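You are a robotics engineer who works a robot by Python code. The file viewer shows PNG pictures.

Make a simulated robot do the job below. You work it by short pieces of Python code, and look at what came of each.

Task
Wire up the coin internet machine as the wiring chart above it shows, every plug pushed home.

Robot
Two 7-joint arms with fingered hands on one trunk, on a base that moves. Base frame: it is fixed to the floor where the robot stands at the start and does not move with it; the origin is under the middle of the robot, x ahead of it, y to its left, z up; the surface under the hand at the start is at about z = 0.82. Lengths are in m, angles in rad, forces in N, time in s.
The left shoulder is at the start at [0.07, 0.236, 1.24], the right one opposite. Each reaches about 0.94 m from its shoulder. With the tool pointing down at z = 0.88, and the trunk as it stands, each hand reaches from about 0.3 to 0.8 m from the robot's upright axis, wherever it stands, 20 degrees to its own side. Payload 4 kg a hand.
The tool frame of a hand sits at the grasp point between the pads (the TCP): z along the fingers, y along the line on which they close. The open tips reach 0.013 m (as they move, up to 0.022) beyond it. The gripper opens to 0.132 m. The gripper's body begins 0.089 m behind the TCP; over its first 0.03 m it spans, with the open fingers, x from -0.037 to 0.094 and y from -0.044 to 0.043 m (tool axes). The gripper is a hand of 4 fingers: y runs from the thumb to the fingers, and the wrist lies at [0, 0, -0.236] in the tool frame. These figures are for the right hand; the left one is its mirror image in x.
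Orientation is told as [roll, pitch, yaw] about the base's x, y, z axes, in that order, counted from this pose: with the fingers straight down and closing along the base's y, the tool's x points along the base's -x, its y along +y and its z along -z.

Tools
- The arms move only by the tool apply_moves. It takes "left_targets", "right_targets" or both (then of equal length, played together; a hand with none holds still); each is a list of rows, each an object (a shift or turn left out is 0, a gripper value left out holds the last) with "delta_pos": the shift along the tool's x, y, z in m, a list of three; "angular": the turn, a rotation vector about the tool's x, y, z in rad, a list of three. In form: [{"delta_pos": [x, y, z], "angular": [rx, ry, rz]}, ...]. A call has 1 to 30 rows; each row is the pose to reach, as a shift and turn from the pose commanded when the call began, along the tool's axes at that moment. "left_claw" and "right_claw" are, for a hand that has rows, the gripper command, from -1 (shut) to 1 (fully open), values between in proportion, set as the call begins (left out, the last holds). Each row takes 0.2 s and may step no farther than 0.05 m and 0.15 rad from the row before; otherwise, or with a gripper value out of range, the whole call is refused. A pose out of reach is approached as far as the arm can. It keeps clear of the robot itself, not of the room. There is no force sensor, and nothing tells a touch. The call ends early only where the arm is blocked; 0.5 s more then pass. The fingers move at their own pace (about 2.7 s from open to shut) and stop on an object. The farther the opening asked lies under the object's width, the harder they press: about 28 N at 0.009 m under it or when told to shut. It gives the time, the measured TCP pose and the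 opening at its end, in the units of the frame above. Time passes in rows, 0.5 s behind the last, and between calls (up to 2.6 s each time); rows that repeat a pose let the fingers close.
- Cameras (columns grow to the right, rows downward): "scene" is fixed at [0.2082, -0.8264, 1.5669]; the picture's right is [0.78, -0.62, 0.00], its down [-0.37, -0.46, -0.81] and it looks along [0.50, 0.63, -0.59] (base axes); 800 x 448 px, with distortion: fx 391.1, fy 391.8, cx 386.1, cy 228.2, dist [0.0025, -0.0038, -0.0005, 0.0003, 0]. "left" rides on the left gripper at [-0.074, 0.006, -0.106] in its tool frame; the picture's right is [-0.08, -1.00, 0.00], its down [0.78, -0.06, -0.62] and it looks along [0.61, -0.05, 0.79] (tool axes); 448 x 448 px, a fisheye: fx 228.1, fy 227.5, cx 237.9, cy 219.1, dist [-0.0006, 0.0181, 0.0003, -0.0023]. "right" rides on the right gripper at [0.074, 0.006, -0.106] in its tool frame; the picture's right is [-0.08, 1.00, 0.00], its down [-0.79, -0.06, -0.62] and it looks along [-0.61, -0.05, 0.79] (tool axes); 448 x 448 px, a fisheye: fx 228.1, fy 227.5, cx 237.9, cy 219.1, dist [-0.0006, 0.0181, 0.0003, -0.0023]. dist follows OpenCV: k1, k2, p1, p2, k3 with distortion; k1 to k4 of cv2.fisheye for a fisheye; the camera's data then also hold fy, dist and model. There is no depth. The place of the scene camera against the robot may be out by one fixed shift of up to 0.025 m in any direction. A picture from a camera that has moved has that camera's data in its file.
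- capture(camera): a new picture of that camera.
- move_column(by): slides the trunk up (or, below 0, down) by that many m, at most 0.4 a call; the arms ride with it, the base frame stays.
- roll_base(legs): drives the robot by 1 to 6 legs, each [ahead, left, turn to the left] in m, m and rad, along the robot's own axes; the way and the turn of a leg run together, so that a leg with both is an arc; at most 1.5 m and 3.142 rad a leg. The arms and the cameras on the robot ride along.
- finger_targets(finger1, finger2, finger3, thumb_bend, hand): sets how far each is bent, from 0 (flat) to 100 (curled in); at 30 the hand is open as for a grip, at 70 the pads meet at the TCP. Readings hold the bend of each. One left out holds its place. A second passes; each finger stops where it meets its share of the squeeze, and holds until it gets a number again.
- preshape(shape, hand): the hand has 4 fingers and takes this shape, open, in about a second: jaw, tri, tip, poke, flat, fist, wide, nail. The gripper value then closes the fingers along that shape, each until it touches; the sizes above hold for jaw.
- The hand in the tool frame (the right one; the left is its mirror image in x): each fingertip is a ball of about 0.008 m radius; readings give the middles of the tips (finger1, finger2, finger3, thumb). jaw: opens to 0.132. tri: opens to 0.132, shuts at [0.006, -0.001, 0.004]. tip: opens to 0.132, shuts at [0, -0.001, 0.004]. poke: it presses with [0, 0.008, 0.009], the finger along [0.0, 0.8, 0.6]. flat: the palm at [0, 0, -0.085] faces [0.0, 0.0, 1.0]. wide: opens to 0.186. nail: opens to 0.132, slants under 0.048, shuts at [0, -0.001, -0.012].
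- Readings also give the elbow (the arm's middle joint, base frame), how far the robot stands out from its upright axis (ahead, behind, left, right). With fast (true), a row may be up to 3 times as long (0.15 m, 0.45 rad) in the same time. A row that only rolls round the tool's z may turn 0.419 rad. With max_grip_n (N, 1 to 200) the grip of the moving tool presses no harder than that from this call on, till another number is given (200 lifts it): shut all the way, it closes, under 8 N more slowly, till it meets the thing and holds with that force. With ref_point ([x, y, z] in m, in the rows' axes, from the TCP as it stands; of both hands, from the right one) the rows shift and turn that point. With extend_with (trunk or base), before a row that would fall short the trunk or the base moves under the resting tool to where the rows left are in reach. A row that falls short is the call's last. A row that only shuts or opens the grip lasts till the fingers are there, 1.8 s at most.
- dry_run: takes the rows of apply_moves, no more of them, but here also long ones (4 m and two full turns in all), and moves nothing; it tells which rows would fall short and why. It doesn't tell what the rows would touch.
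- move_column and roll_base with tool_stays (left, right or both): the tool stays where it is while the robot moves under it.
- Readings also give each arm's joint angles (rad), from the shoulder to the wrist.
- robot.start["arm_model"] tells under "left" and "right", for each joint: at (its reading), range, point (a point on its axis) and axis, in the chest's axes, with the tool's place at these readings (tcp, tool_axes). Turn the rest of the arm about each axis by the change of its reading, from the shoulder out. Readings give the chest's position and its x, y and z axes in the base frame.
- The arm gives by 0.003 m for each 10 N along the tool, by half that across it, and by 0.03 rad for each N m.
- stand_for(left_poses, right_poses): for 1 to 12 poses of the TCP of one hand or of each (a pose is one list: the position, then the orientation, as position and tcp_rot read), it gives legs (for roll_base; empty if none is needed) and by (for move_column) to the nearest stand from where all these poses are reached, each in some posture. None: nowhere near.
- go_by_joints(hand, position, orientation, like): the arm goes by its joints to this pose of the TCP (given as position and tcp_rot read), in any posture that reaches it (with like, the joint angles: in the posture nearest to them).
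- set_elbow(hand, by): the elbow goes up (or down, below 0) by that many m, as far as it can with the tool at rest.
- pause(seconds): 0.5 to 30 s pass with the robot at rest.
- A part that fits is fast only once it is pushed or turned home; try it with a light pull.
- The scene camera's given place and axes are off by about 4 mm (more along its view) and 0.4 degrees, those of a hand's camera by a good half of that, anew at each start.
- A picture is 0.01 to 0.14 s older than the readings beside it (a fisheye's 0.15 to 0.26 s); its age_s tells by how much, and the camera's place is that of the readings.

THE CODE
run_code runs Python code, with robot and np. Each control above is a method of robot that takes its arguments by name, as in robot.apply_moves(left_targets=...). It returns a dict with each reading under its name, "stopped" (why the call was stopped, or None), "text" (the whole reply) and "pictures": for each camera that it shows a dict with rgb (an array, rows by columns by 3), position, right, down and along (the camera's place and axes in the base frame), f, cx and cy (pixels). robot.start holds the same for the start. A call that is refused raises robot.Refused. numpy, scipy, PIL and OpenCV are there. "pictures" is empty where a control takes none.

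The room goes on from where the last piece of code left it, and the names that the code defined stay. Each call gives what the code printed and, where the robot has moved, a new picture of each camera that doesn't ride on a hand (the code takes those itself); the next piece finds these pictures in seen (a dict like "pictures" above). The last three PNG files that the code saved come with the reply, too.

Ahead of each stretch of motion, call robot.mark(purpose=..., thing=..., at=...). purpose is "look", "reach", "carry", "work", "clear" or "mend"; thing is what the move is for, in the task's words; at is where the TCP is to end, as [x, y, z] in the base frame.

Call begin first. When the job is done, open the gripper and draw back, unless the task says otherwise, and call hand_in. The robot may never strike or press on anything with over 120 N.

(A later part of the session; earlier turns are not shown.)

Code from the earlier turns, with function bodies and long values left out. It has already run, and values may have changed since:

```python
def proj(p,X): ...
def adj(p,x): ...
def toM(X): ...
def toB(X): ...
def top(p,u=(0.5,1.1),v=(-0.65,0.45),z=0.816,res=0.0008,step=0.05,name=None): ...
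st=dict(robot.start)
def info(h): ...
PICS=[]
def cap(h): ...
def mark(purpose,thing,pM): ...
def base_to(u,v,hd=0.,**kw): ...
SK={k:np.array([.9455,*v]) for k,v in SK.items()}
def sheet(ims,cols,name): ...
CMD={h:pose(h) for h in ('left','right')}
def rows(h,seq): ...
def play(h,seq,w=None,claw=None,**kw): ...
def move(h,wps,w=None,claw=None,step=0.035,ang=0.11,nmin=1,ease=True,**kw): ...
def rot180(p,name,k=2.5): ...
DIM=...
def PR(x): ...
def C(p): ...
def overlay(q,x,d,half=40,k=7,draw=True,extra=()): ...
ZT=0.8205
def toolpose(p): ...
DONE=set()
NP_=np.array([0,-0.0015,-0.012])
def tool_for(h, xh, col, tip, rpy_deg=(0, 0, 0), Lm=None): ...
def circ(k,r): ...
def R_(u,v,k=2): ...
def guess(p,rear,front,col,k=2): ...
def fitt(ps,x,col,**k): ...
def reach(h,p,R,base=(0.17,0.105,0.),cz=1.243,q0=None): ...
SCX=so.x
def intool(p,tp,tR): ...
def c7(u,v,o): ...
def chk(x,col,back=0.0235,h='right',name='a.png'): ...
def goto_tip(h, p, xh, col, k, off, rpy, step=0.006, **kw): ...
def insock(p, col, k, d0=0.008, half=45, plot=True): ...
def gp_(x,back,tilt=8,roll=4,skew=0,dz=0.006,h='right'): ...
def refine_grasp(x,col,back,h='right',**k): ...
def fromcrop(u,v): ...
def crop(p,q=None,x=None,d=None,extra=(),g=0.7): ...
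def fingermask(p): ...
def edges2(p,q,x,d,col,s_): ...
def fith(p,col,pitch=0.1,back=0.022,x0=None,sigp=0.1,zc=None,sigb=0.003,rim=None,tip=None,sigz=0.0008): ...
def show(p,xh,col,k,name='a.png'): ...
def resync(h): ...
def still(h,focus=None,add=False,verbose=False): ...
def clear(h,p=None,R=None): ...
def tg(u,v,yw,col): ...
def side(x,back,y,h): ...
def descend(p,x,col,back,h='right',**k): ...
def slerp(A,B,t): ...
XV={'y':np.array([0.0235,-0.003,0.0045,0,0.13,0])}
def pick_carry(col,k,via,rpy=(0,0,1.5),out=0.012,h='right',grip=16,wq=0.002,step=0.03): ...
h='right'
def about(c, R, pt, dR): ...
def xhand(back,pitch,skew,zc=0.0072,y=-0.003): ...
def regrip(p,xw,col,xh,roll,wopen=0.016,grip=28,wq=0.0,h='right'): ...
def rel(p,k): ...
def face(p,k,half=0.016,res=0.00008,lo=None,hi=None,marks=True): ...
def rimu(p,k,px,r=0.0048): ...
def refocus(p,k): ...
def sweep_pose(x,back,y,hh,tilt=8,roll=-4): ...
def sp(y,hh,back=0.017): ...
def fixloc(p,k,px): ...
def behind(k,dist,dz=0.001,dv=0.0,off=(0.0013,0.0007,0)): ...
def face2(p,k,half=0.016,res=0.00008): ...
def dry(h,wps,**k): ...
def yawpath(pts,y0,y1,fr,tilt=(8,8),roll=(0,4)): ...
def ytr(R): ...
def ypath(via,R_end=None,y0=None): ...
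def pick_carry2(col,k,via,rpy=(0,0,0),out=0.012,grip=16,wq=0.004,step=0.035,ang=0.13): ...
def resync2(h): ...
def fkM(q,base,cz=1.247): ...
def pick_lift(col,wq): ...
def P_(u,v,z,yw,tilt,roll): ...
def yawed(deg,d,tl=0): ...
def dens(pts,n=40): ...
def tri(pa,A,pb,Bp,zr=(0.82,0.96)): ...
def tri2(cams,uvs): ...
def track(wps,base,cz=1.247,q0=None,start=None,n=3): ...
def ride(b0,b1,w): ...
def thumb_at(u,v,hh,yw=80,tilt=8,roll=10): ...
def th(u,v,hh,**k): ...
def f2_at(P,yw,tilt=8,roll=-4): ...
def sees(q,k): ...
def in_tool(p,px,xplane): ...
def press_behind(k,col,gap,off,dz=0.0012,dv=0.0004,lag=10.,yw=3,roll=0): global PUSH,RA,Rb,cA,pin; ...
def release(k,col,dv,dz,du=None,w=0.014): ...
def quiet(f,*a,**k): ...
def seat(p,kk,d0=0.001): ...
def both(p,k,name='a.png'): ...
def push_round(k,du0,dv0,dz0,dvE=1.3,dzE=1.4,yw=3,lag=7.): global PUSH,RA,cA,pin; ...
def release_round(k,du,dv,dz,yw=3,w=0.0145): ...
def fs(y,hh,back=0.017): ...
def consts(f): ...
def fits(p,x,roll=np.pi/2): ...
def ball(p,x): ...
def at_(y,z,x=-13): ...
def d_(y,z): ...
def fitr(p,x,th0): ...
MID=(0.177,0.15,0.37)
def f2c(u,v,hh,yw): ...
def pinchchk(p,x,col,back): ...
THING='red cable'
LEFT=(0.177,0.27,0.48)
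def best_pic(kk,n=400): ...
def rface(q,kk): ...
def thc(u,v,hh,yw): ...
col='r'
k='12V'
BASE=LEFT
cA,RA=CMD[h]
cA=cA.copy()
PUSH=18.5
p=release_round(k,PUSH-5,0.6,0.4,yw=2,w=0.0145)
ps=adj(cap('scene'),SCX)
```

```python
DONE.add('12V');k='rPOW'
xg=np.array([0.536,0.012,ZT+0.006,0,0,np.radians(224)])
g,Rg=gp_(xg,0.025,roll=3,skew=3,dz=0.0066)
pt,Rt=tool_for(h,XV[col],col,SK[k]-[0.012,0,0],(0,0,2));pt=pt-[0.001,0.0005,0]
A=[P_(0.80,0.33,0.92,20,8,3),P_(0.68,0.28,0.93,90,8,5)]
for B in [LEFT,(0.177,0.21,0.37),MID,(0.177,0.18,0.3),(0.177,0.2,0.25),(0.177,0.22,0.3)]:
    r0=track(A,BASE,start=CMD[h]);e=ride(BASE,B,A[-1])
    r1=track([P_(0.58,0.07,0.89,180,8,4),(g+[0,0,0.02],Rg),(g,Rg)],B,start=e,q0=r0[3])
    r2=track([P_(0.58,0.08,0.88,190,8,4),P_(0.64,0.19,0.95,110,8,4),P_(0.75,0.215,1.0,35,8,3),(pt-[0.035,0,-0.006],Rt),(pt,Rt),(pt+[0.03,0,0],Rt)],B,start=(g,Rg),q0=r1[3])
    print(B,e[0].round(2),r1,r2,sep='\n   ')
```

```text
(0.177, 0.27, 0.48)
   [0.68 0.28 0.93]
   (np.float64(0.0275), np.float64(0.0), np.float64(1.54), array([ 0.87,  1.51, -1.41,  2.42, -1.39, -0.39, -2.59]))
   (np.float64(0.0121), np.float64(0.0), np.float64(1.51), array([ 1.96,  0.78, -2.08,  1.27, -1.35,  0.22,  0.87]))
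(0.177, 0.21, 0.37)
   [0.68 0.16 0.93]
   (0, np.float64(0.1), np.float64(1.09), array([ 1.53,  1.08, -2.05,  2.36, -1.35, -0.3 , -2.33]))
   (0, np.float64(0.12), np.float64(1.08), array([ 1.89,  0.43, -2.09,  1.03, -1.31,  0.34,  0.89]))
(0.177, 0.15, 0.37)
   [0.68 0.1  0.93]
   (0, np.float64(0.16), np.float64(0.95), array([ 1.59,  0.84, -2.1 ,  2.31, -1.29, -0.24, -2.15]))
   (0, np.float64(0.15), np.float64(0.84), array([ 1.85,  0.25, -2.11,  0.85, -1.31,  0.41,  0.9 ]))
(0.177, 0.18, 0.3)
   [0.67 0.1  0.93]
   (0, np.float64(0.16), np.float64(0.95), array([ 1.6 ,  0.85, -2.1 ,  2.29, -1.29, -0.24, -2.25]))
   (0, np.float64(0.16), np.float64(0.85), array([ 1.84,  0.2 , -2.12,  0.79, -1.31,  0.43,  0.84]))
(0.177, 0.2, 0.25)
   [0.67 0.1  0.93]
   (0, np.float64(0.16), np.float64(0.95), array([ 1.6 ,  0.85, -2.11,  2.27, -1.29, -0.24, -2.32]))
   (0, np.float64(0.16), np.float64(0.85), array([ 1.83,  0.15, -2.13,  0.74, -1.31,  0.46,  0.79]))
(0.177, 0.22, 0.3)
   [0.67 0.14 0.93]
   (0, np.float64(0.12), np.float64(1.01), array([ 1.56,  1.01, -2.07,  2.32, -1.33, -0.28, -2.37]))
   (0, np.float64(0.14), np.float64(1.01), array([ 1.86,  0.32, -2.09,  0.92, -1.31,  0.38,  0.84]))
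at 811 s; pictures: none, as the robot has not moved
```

```python
def endq(kk,c,B):
    a,R=tool_for(h,XV[c],c,SK[kk]+[0.02,0,0],(0,0,3));return reach(h,a,R,base=B,cz=1.247,q0=np.array([1.9,0.5,-2.1,1.1,-1.3,0.3,0.9]))
for B in [(0.177,0.23,0.42),(0.177,0.22,0.45),(0.177,0.24,0.42),(0.177,0.22,0.5),(0.177,0.25,0.42),LEFT]:
    r0=track(A,BASE,start=CMD[h]);e=ride(BASE,B,A[-1])
    r1=track([P_(0.58,0.07,0.89,180,8,4),(g+[0,0,0.02],Rg),(g,Rg)],B,start=e,q0=r0[3])
    print(B,r1,endq('mNET','b',B)[:3],endq('mPOW','r',B)[:3],sep='\n   ')
```

```text
(0.177, 0.23, 0.42)
   (0, np.float64(0.05), np.float64(1.26), array([ 1.43,  1.25, -1.95,  2.39, -1.39, -0.35, -2.4 ]))
   (array([ 1.87,  0.43, -2.03,  1.04, -1.28,  0.3 ,  1.  ]), np.float64(0.0), np.float64(0.19))
   (array([ 1.82,  0.15, -2.17,  0.68, -1.32,  0.49,  0.89]), np.float64(0.0), np.float64(0.15))
(0.177, 0.22, 0.45)
   (0, np.float64(0.04), np.float64(1.27), array([ 1.41,  1.26, -1.94,  2.4 , -1.39, -0.35, -2.37]))
   (array([ 1.87,  0.46, -2.03,  1.06, -1.28,  0.29,  1.02]), np.float64(0.0), np.float64(0.18))
   (array([ 1.83,  0.18, -2.15,  0.71, -1.32,  0.46,  0.91]), np.float64(0.0), np.float64(0.14))
(0.177, 0.24, 0.42)
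   (0, np.float64(0.03), np.float64(1.31), array([ 1.39,  1.3 , -1.91,  2.39, -1.4 , -0.35, -2.44]))
   (array([ 1.87,  0.46, -2.03,  1.07, -1.28,  0.29,  1.  ]), np.float64(0.0), np.float64(0.19))
   (array([ 1.83,  0.19, -2.14,  0.73, -1.32,  0.45,  0.89]), np.float64(0.0), np.float64(0.14))
(0.177, 0.22, 0.5)
   (0, np.float64(0.01), np.float64(1.36), array([ 1.31,  1.35, -1.84,  2.43, -1.4 , -0.37, -2.38]))
   (array([ 1.89,  0.56, -2.03,  1.14, -1.29,  0.26,  1.05]), np.float64(0.0), np.float64(0.18))
   (array([ 1.85,  0.3 , -2.12,  0.83, -1.33,  0.4 ,  0.95]), np.float64(0.0), np.float64(0.14))
(0.177, 0.25, 0.42)
   (0, np.float64(0.01), np.float64(1.35), array([ 1.34,  1.34, -1.85,  2.39, -1.4 , -0.36, -2.49]))
   (array([ 1.88,  0.49, -2.03,  1.09, -1.28,  0.28,  0.99]), np.float64(0.0), np.float64(0.18))
   (array([ 1.84,  0.23, -2.13,  0.78, -1.32,  0.43,  0.9 ]), np.float64(0.0), np.float64(0.14))
(0.177, 0.27, 0.48)
   (np.float64(0.0275), np.float64(0.0), np.float64(1.54), array([ 0.87,  1.51, -1.41,  2.42, -1.39, -0.39, -2.59]))
   (array([ 1.91,  0.65, -2.03,  1.22, -1.3 ,  0.23,  1.  ]), np.float64(0.0), np.float64(0.17))
   (array([ 1.88,  0.42, -2.1 ,  0.99, -1.32,  0.34,  0.95]), np.float64(0.0), np.float64(0.15))
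at 811 s; pictures: none, as the robot has not moved
```

```python
c0,Rr=CMD[h];SB=(0.177,0.225,0.42)
mark('clear',THING,A[-1][0])
move(h,[(c0+[-0.012,0,0.016],Rr)],step=0.012,ease=False)
move(h,[P_(0.82,0.335,0.915,15,8,3),P_(0.68,0.28,0.93,95,8,5)],step=0.035,ang=0.14,w=0.0215)
mark('reach',THING,g)
base_to(*SB);BASE=SB;resync2(h)
W=[P_(0.59,0.08,0.89,175,8,4),(g+[0,0,0.035],Rg),(g+[0,0,0.028],Rg)]
r=track(W+[(g,Rg)],BASE,start=CMD[h]);print(r);assert r[0]<0.002
move(h,W,step=0.03,ang=0.14);info(h)
p=still(h);rot180(p,'a.png',2)
```

```text
base M [0.1784 0.2272 0.    ] 0.4241849872731944
(0, np.float64(0.03), np.float64(1.25), array([ 1.44,  1.23, -1.96,  2.39, -1.38, -0.34, -2.39]))
right t 822.1 M [0.5541 0.026  0.8436] rpy [ 0.052  -0.141  -2.3298] w 0.02 bend [1.0, 69.0, 3.0, 52.0] q [ 1.82  1.22 -2.27  2.5  -1.35 -0.25 -2.31] elb [ 0.5988 -0.1933  1.2556]
at 823 s; pictures: scene, a.png
```

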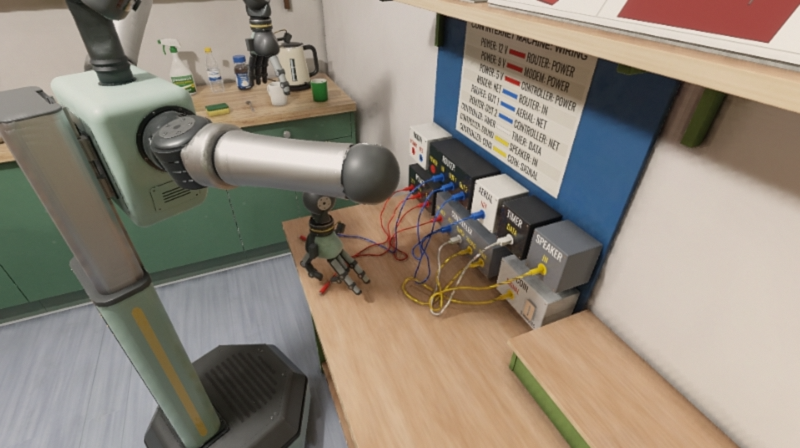

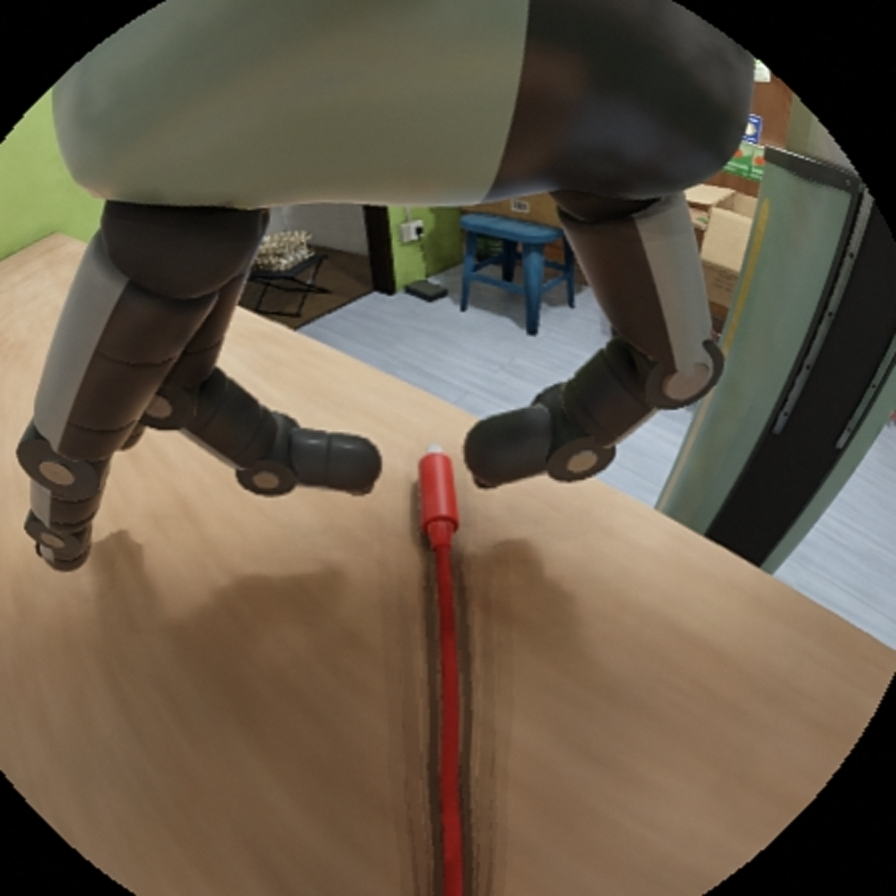

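```python
x=fitt([p],guess(p,(440,525),(435,462),'r'),'r');x=fitt([p],x,'r');x[5]%=2*np.pi;print(np.degrees(x[5]))
p,x=descend(p,x,'r',0.0250,roll=3,skew=3,dz=0.0066);info(h)
via=[(0.595,0.07,0.87,200),(0.66,0.17,0.95,125),(0.745,0.215,1.01,45),(0.83,0.203,1.018,8)]
r=track(ypath(via,Rt)+[(pt,Rt)],BASE,start=CMD[h]);print(r)
dry(h,[(CMD[h][0]+[0,0,0.016],None)]+ypath(via,Rt)+[(pt,Rt),(pt+[0.032,0,0],Rt)])
```

```text
fit [ 0.5332  0.0137  0.8262  0.      0.001  -2.3748] sd [0.0002 0.0002 0.0003 0.0001 0.0049 0.0067] n [103] {}
fit [ 0.5332  0.0137  0.8262  0.      0.0011 -2.3746] sd [0.0002 0.0002 0.0003 0.0001 0.0049 0.0067] n [103] {}
223.9477863268948
fit [0.5332 0.0137 0.8262 0.     0.0011 3.9081] sd [0.0002 0.0002 0.0003 0.0001 0.0049 0.0067] n [103] {}
tool-cmd mm [-0.3 -0.6  0.7]
fit [0.5329 0.014  0.8262 0.     0.0013 3.9065] sd [0.0002 0.0002 0.0002 0.0001 0.0048 0.0055] n [110] {}
tool-cmd mm [-0.2  0.8  2.4] tips h [0.0107, 0.0088, 0.0136, 0.0087] pinch-plug (plug axes) mm [-1.  -0.5  3.3]
right t 824.6 M [0.5516 0.0294 0.8175] rpy [ 0.048  -0.136  -2.3288] w 0.0218 bend [1.0, 69.0, 3.0, 53.0] q [ 1.73  1.19 -2.28  2.44 -1.28 -0.32 -2.34] elb [ 0.6069 -0.1812  1.2458]
(0, np.float64(0.08), np.float64(1.22), array([ 1.95,  0.63, -2.08,  1.32, -1.31,  0.25,  1.02]))
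46 right hand would fall short: row 22, 23, 24, 25, 26, 27, 28, 29, 30 (row 22: joint 3, 7 at its end (1 is at the shoulder); short by 0.007 m and 2.321 rad; another posture of the arm reaches the last pose; with extend_with the robot looks for a place from which the rows are in reach)
right fingertips at the last pose, as now bent (base frame): [[0.945, 0.041, 1.008], [0.95, -0.046, 1.011], [0.989, 0.03, 1.011], [0.942, -0.082, 1.013]]
at 825 s; pictures: scene, a.png
```

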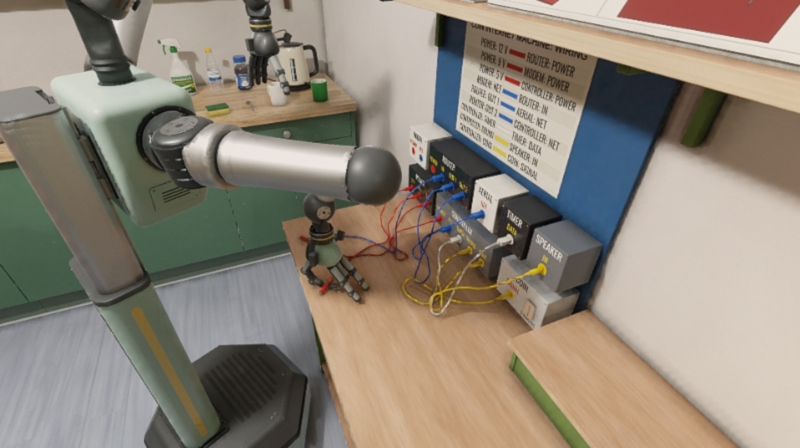

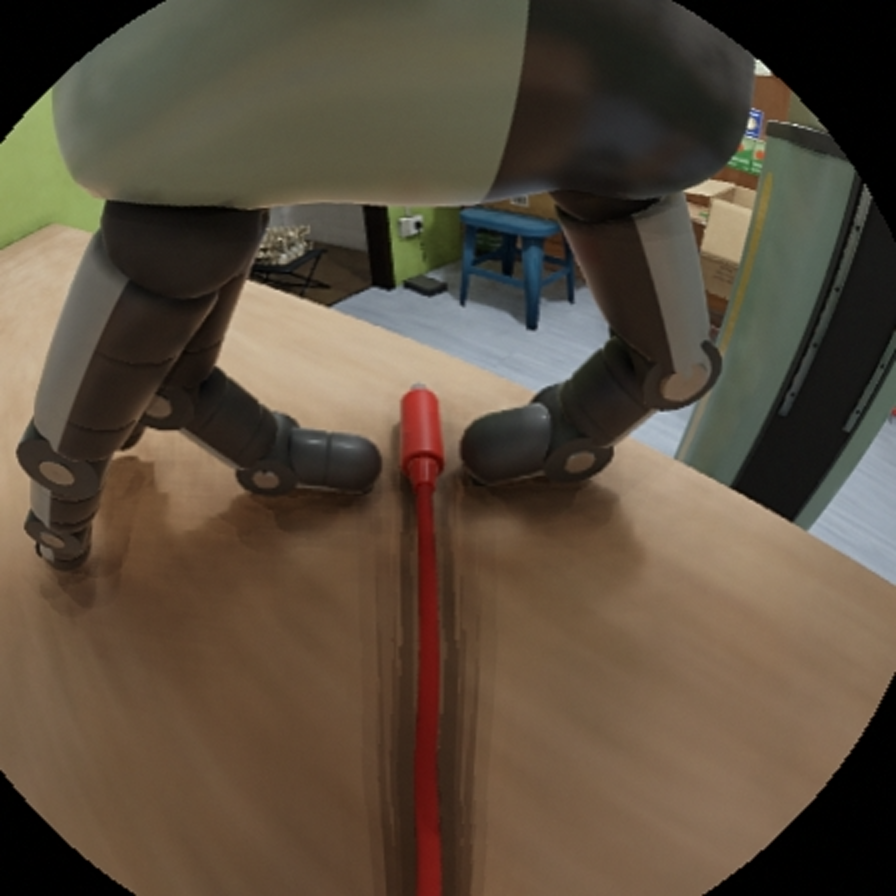

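```python
_rows0=rows
def rows(h,seq):
    out=_rows0(h,seq);prev=np.zeros(3)
    for r_ in out:
        a=np.array(r_['angular']);n=np.linalg.norm(a)
        if n>1.5:
            b=a*(1-2*np.pi/n)
            if np.linalg.norm(b-prev)<np.linalg.norm(a-prev):a=b
        r_['angular']=[float(t) for t in a];prev=a
    return out
dry(h,[(CMD[h][0]+[0,0,0.016],None)]+ypath(via,Rt)+[(pt,Rt),(pt+[0.032,0,0],Rt)])
```

```text
46 every row is in reach
right fingertips at the last pose, as now bent (base frame): [[0.945, 0.041, 1.008], [0.95, -0.046, 1.011], [0.989, 0.03, 1.011], [0.942, -0.082, 1.013]]
at 825 s; pictures: scene
```

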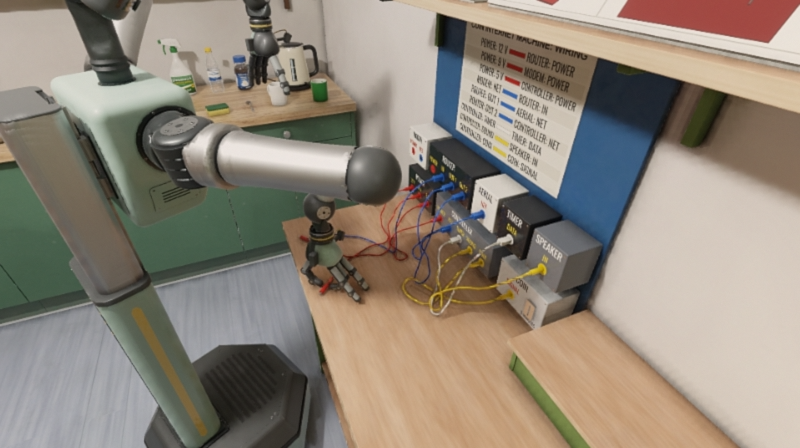

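```python
c0,Rr=CMD[h];play(h,[(c0+PR(x)@[0.001,0.0003,0],Rr)],w=0.002,max_grip_n=5)
if st['right_grip_width']>0.011:play(h,[CMD[h]],w=0.002,max_grip_n=5)
print('shut',st['right_grip_width'])
mark('carry',THING,pt)
g=CMD[h][0].copy();move(h,[(g+[0,0,0.016],None)],step=0.008,ease=False);print('lifted',st['right_grip_width'])
p=cap(h);rot180(p,'a.png',1.5)
if st['right_grip_width']>0.004:
    W=ypath([(0.595,0.07,0.87,200),(0.66,0.17,0.95,125),(0.735,0.215,1.01,55),(0.83,0.203,1.018,8)],Rt)
    move(h,W[:3],step=0.035,ang=0.13,w=0.002,max_grip_n=14);info(h)
    p=cap(h);rot180(p,'b.png',1.5)
```

```text
shut 0.0089
lifted 0.0057
right t 833.7 M [0.7368 0.2156 1.0093] rpy [ 0.022  -0.132   0.9622] w 0.0044 bend [26.0, 74.0, 26.0, 90.0] q [ 2.11  0.87 -2.02  2.03 -1.27  0.23  0.59] elb [ 0.6388 -0.0975  1.359 ]
at 834 s; pictures: scene, a.png, b.png
```

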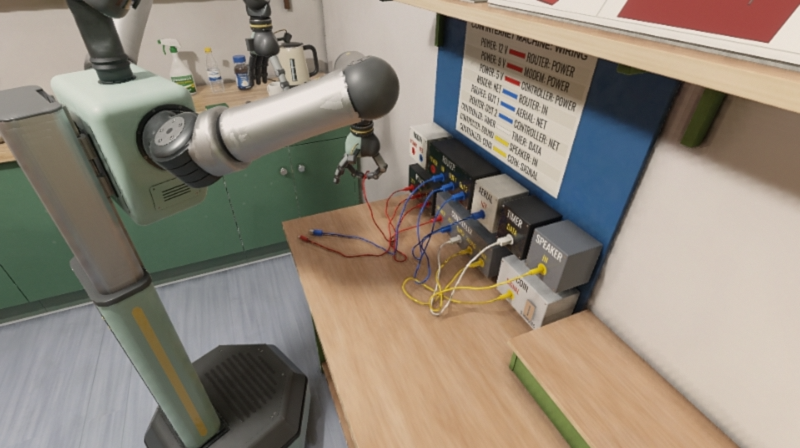

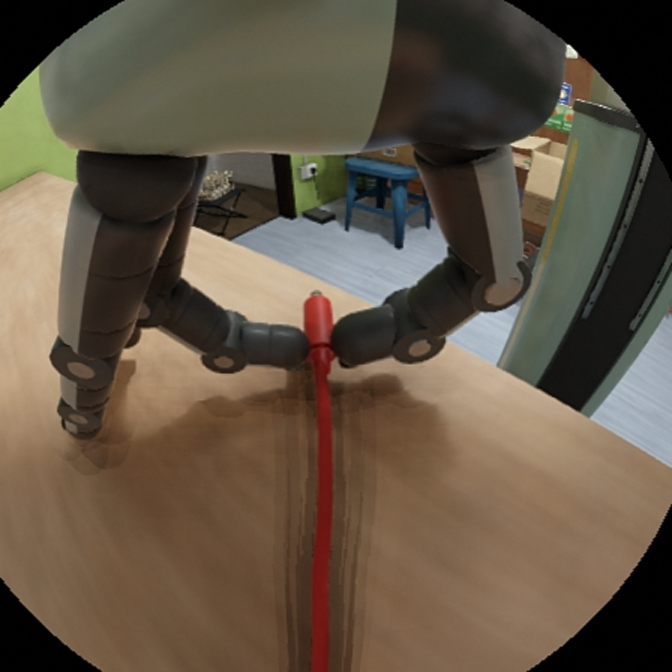

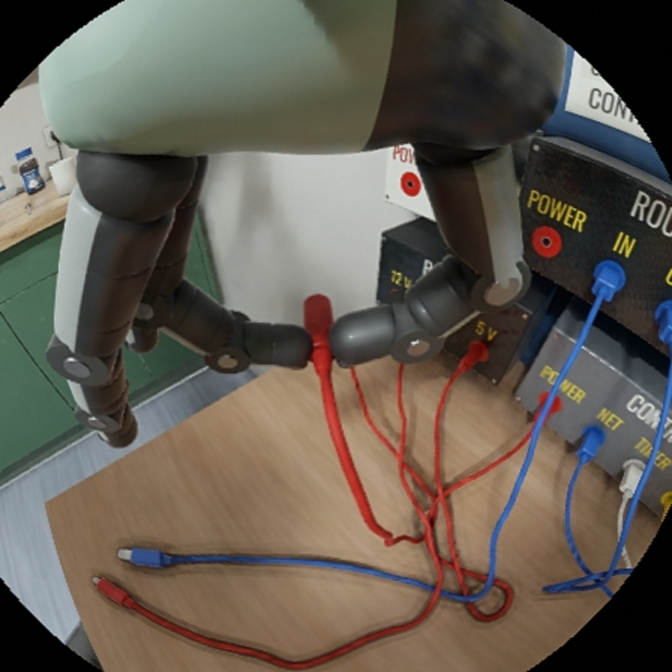

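```python
move(h,W[3:]+[(pt,Rt)],step=0.03,ang=0.13);info(h)
p=still(h,k,add=True,verbose=True);rot180(p,'b.png',2)
xh=fith(p,col,0.13,0.0245,x0=XV[col]);show(p,xh,col,k)
```

```text
right t 836.3 M [0.8975 0.1939 0.9968] rpy [-0.002  -0.126   0.0692] w 0.0044 bend [26.0, 74.0, 26.0, 90.0] q [ 2.01  0.65 -2.14  1.39 -1.28  0.28  1.06] elb [ 0.6643 -0.021   1.3521]
rings [('rPOW', 61, 0.0121)] n [ 0.0004 -0.0002  0.0009 -0.0004 -0.0011 -0.0001]
in hand [ 0.0236 -0.0034  0.0051] deg [ 0.   7.8 -2.2] sd deg [0.  1.1 0.7] back 0.0238 z at pinch 0.0084 (0.0081) n 53
tip-socket mm [-12.4  -0.6  -1.1] plug deg [-0.   0.1  1.7] tool-cmd mm [ 0.9  0.2 -1.4]
at 837 s; pictures: scene, b.png, a.png
```

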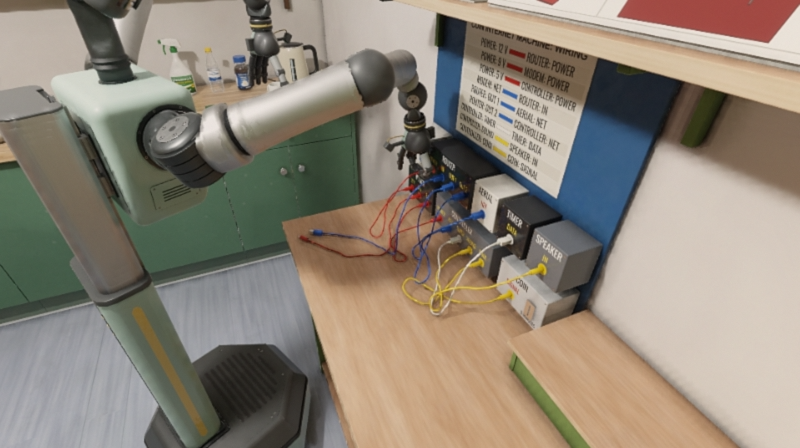

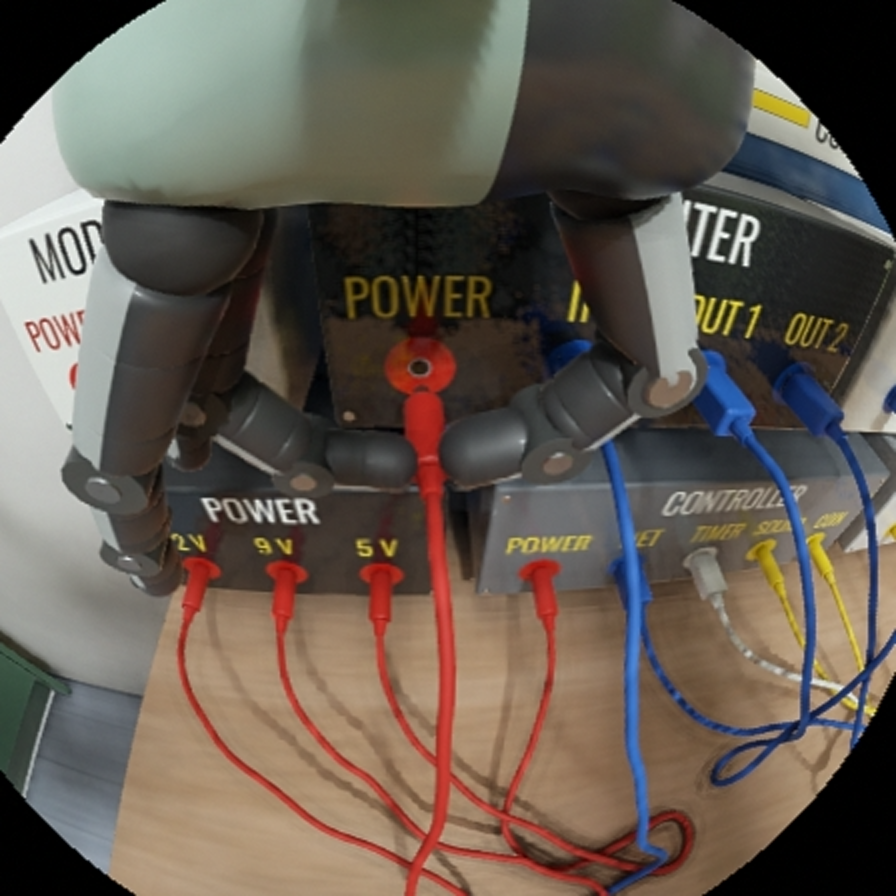

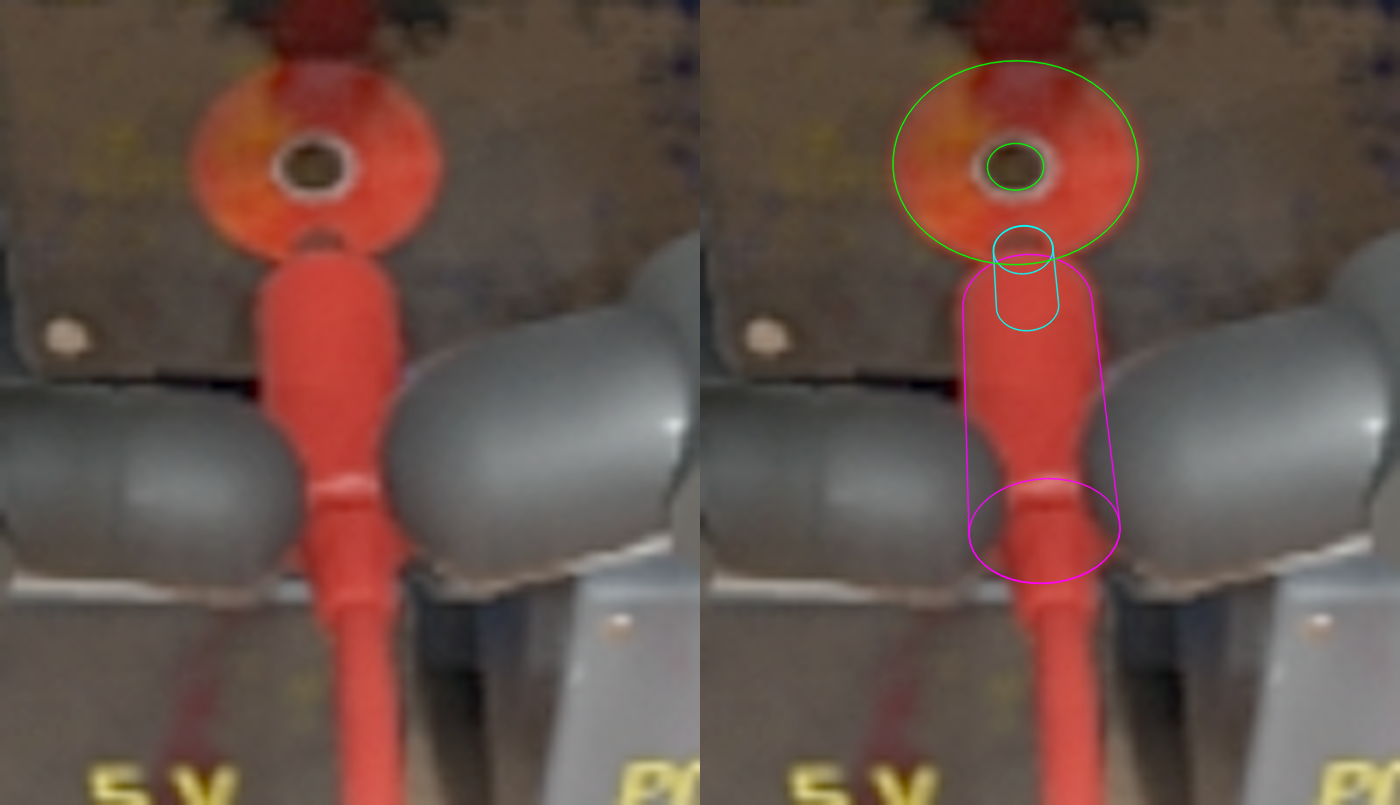

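```python
mark('work',THING,SK[k]-[0.024,0,0.008])
goto_tip(h,p,xh,col,k,[-0.0022,-0.0002,0.0002],(0,0.3,1.5))
p=still(h,k,verbose=True);e=show(p,xh,col,k);print(clear(h,*toolpose(p)),st['right_grip_width'],rel(p,k))
```

```text
rings [('rPOW', 59, 0.0121)] n [ 0.0001 -0.0003  0.0003 -0.0003 -0.0004 -0.0003]
tip-socket mm [-1.7 -0.6  0.9] plug deg [0.  0.3 1.7] tool-cmd mm [ 1.4 -0.2 -0.7]
[52.6 27.6  7.3 26.3] 0.0042 [-34.5  -0.5   4.7]
at 838 s; pictures: scene, a.png
```

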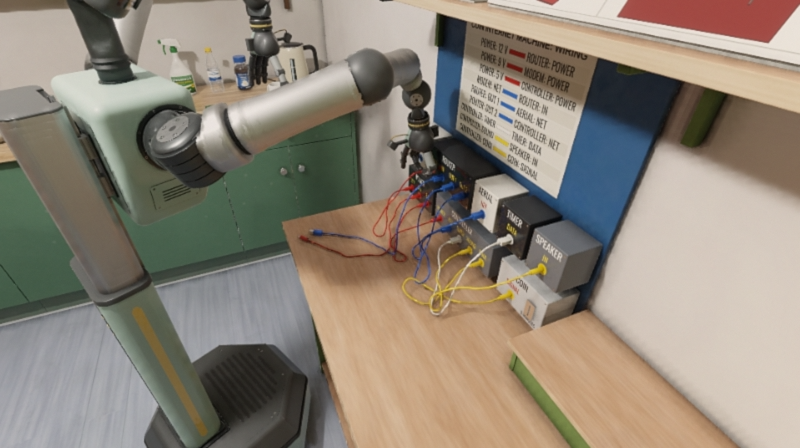

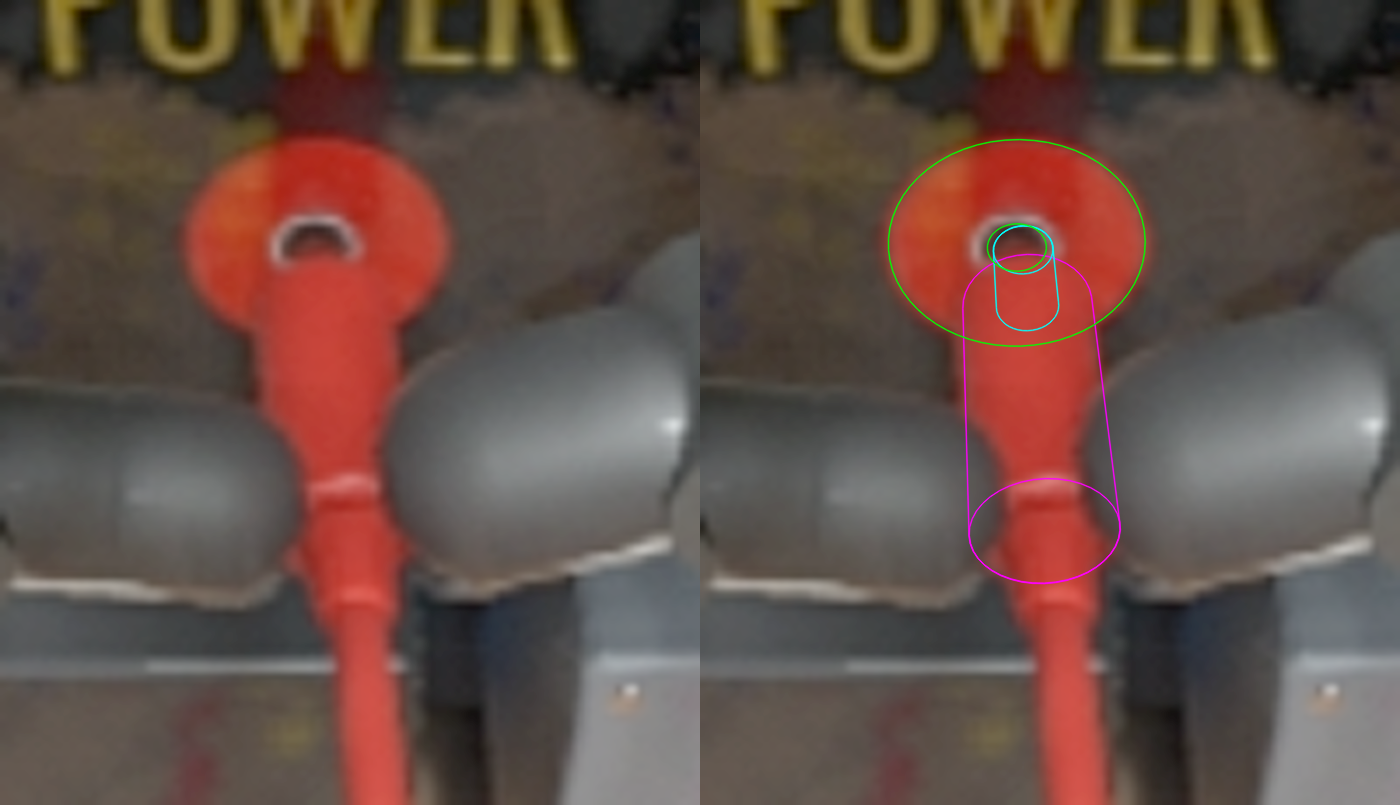

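```python
cA,RA=CMD[h];cA=cA.copy();pin=cA+RA@NP_;PUSH=17.5
play(h,[yawed(0,[0.6,0.4,-0.6]),yawed(0,[2.8,0.4,-0.6]),yawed(0,[4.8,0.4,-0.5])])
play(h,[yawed(1,[6.6,0.8,-0.1],-0.3),yawed(2,[9,1.6,0.5],-0.7),yawed(3,[11.5,1.6,0.9],-1.1),yawed(3,[13.5,2.4,0.7],-1.3),yawed(3,[15.5,2.7,0.8],-1.7),yawed(3,[PUSH,2.2,0.9],-2)],w=0.0,max_grip_n=24)
p=still(h,k,verbose=True);print(rel(p,k),clear(h,*toolpose(p)),((toolpose(p)[0]-CMD[h][0])*1000).round(1),st['right_grip_width'])
xw=insock(p,'r',k,d0=0.001,plot=False);both(p,k,'b.png')
```

```text
rings [('rPOW', 52, 0.0121)] n [ 0.0002 -0.      0.0002 -0.0001 -0.0003 -0.    ]
[-23.7   0.8   4.9] [45.9 17.3  1.  14.2] [-5.2 -1.2 -1.4] 0.0029
rPOW gap mm -0.7 (sd 0.9) pitch -1.8 (sd 3.1) yaw -0.2 n 45
rPOW cam rel [-107.   -1.   91.]
rPOW cam rel [-107.   -1.   91.]
at 841 s; pictures: scene, b.png
```

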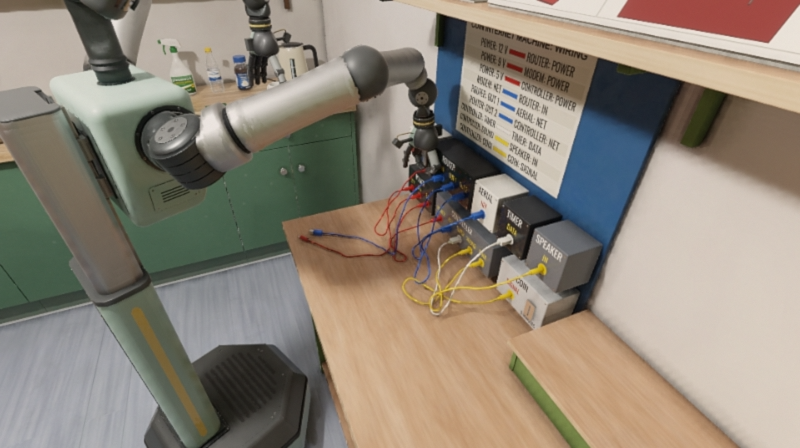

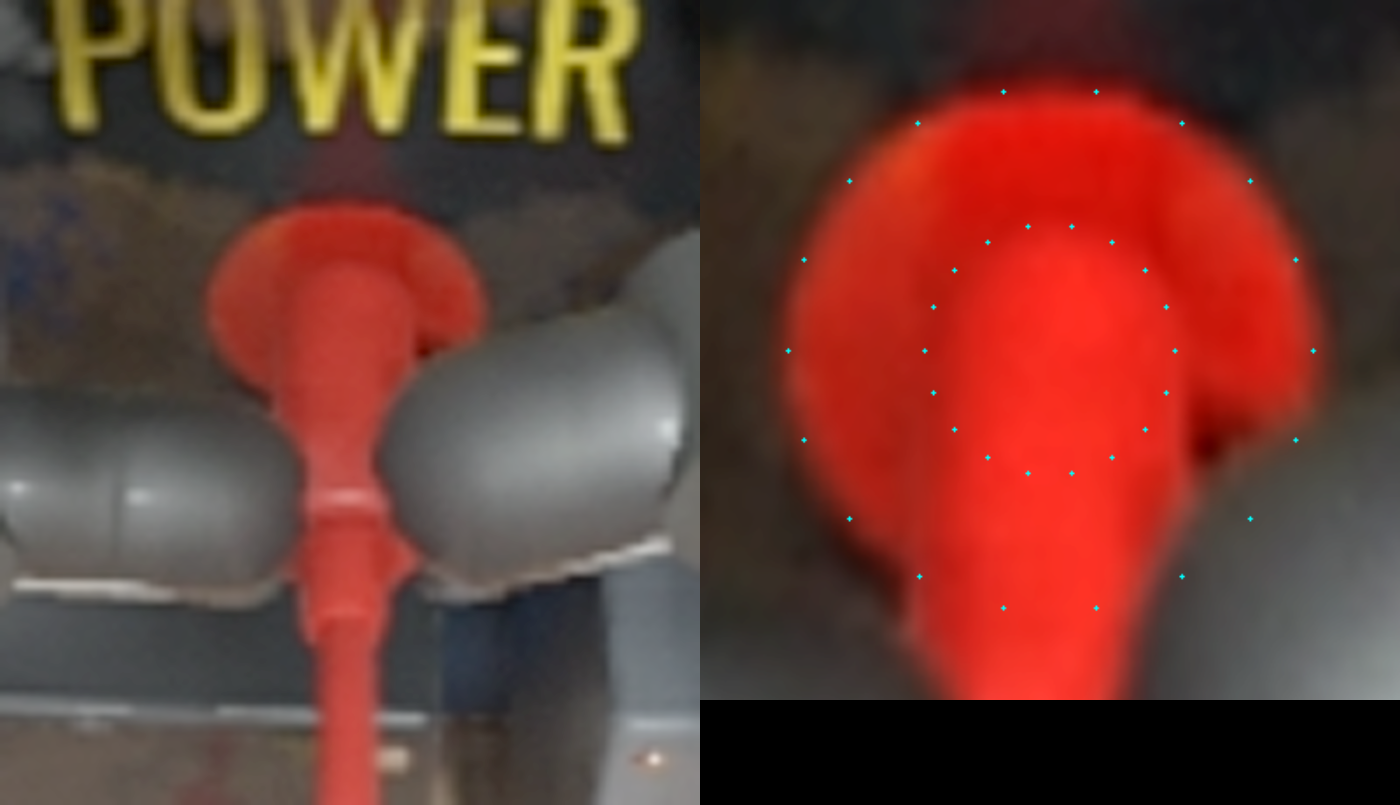

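```python
play(h,[yawed(3,[PUSH+1.5,1.8,1.2],-2.1)])
mark('clear',THING,CMD[h][0]-[0.006,0,0])
p=release_round(k,PUSH-5.2,1.2,0.1,yw=3,w=0.0132)
ps=adj(cap('scene'),SCX);top(ps,u=(0.48,1.0),v=(-0.2,0.42),z=ZT+0.004,res=0.0006,name='c.png');rot180(p,'b.png',2)
```

```text
rings [('rPOW', 53, 0.012)] n [-0.0004 -0.0004 -0.0003 -0.0002  0.0006 -0.0005]
[-23.4   0.5   5. ] [ 0.1 -0.4 -0.5]
rPOW gap mm 1.8 (sd 0.7) pitch 3.3 (sd 1.8) yaw -0.0 n 84
rPOW cam rel [-109.   -2.   89.]
rPOW cam rel [-109.   -2.   89.]
at 845 s; pictures: scene, a.png, c.png, b.png
```

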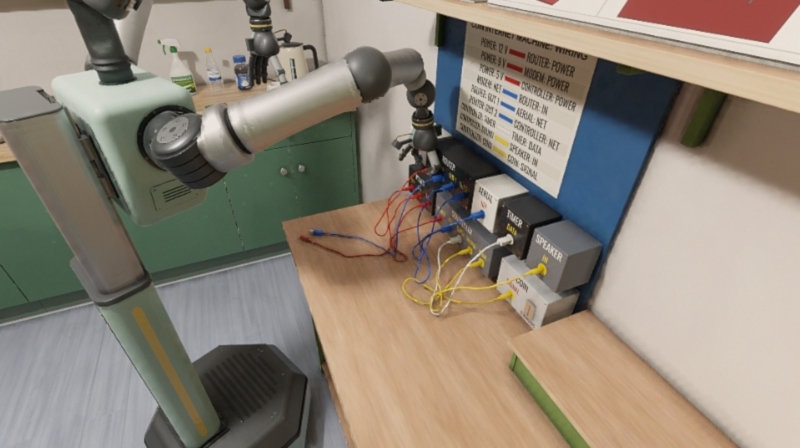

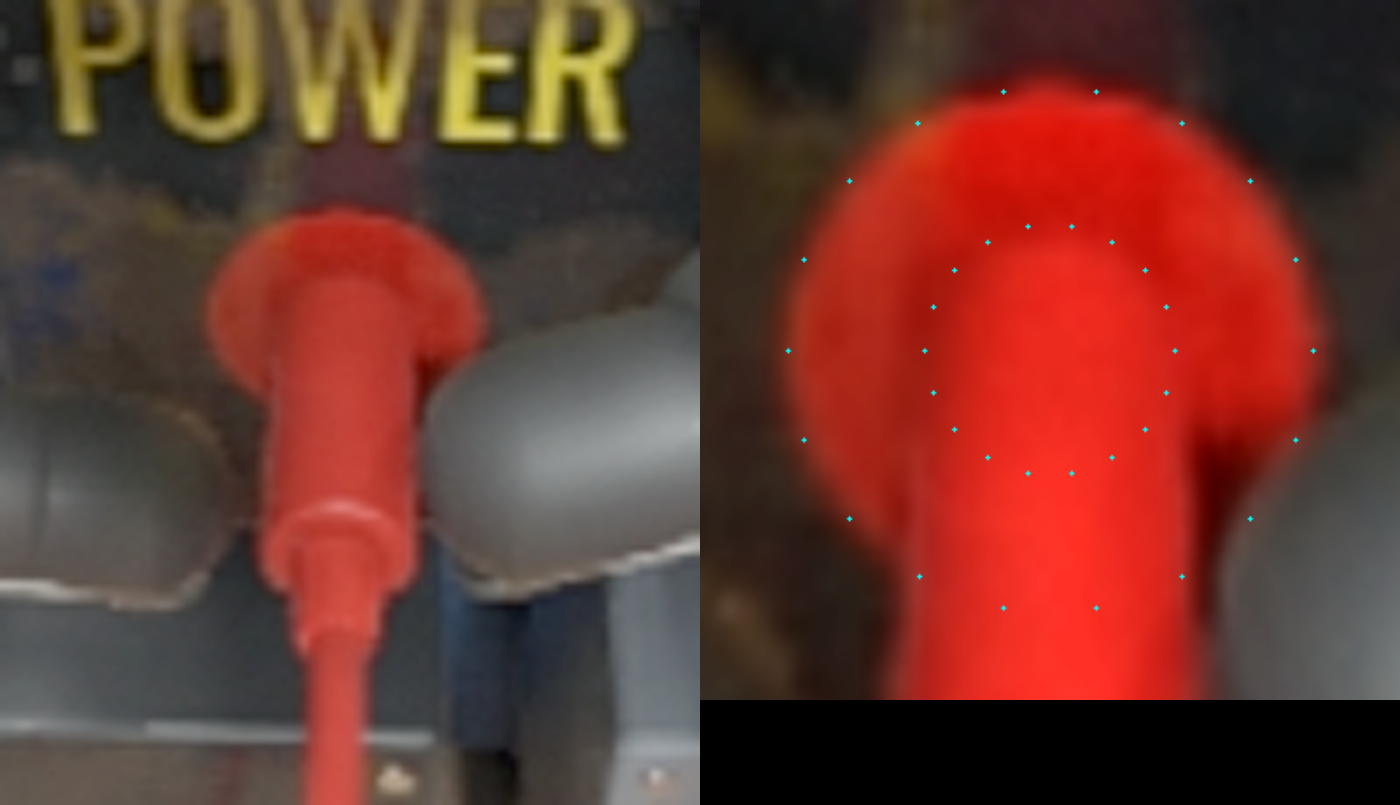

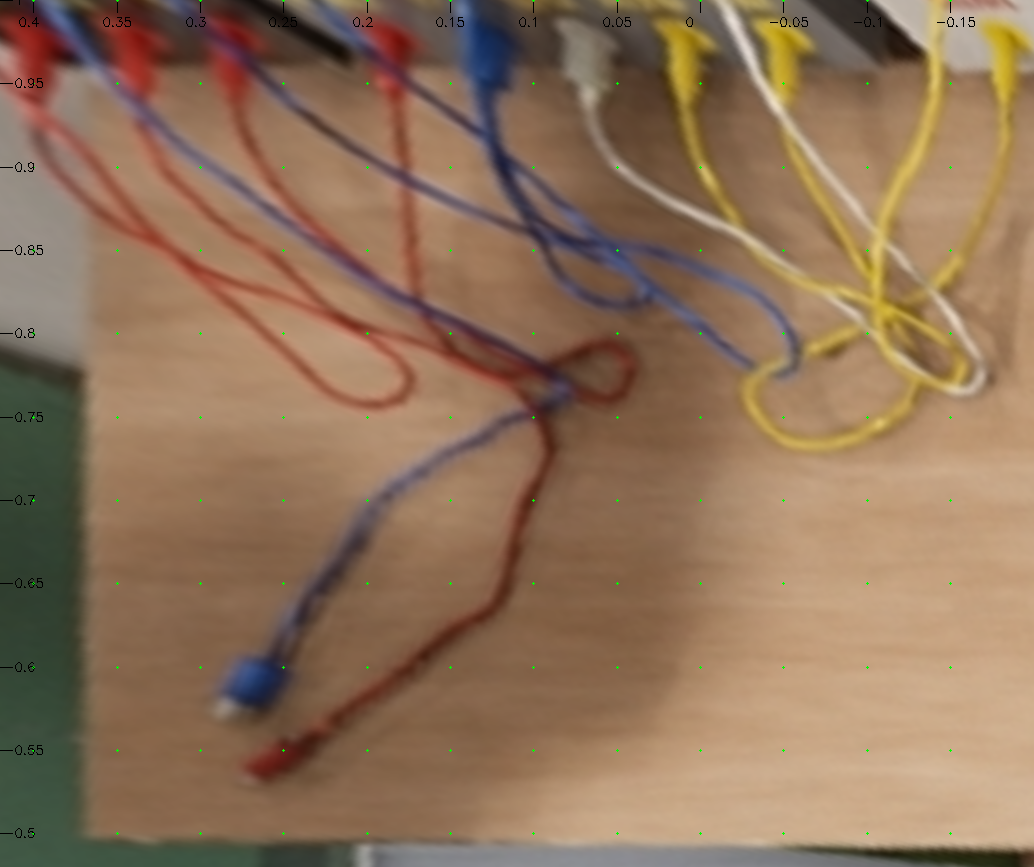

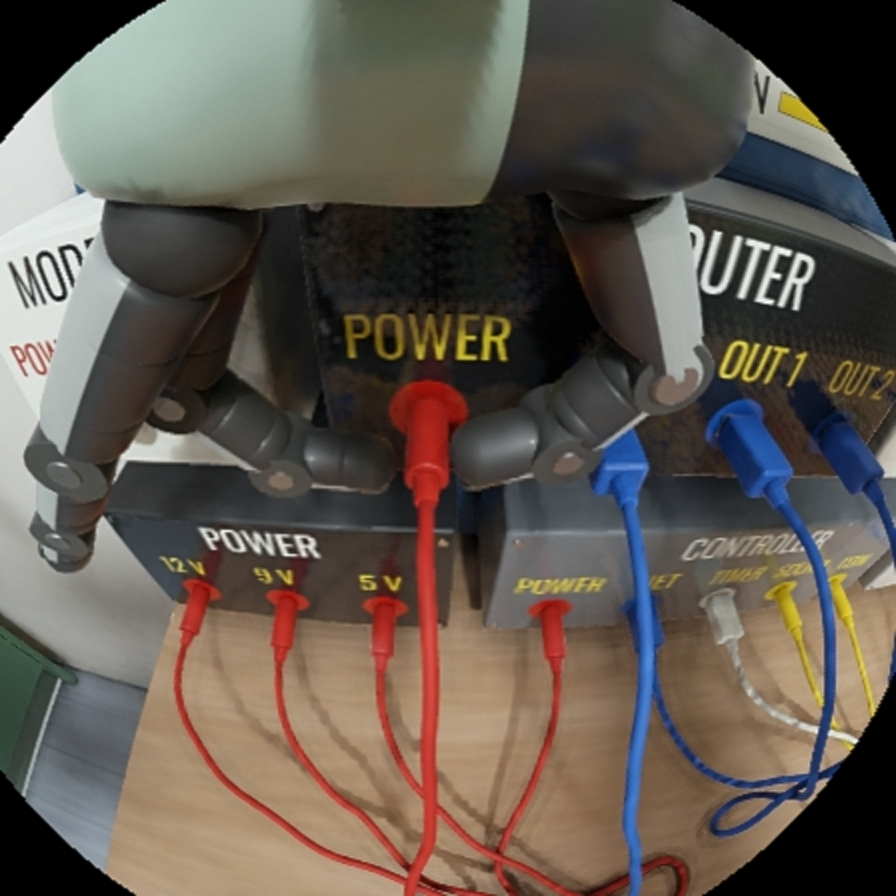

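```python
DONE.add('rPOW')
cands=[]
for q in PICS[-60:]:
    if q.get('h')!='right':continue
    d=np.linalg.norm(toM(q['position'])-[0.59,0.27,0.826]);uv=proj(q,toB(np.array([0.59,0.27,0.826])))
    if d<0.36 and 30<uv[0]<420 and 30<uv[1]<420 and (toB(np.array([0.59,0.27,0.826]))-q['position'])@q['along']>0:cands.append((q['id'],round(d,3),uv.round()))
print(cands)
q=[PICS[i] for i,d,uv in cands if d<0.24][-1]
x0=np.array([0.579,0.281,ZT+0.0074,np.pi/2,0,np.radians(135)])
xa=fits(q,x0);xa=fits(q,xa);xb=fitt([q],np.r_[xa[:2],ZT+0.0063,0,0,xa[5]],'b')
sheet([overlay(C(q),xa,DIM['b'],half=28,k=10,draw=False),overlay(C(q),xa,DIM['b'],half=28,k=10),overlay(C(q),xb,DIM['b'],half=28,k=10)],3,'b.png');print(q['id'],np.degrees(xa[5]))
```

```text
[(390, np.float64(0.132), array([261., 220.])), (397, np.float64(0.294), array([411., 135.])), (413, np.float64(0.213), array([266., 178.])), (422, np.float64(0.321), array([351.,  80.]))]
fit [0.5802 0.2753 0.8279 1.5701 0.     2.5252] sd [0.0003 0.0002 0.0003 0.0084 0.005  0.0095] n [84] {}
fit [0.5802 0.2753 0.8279 1.5703 0.0001 2.5257] sd [0.0003 0.0002 0.0003 0.0083 0.005  0.0095] n [84] {}
fit [ 0.5784  0.2753  0.8267  0.0145 -0.0008  2.589 ] sd [0.0003 0.0002 0.0003 0.0092 0.005  0.0109] n [83] {}
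413 144.71449840265524
at 845 s; pictures: b.png
```

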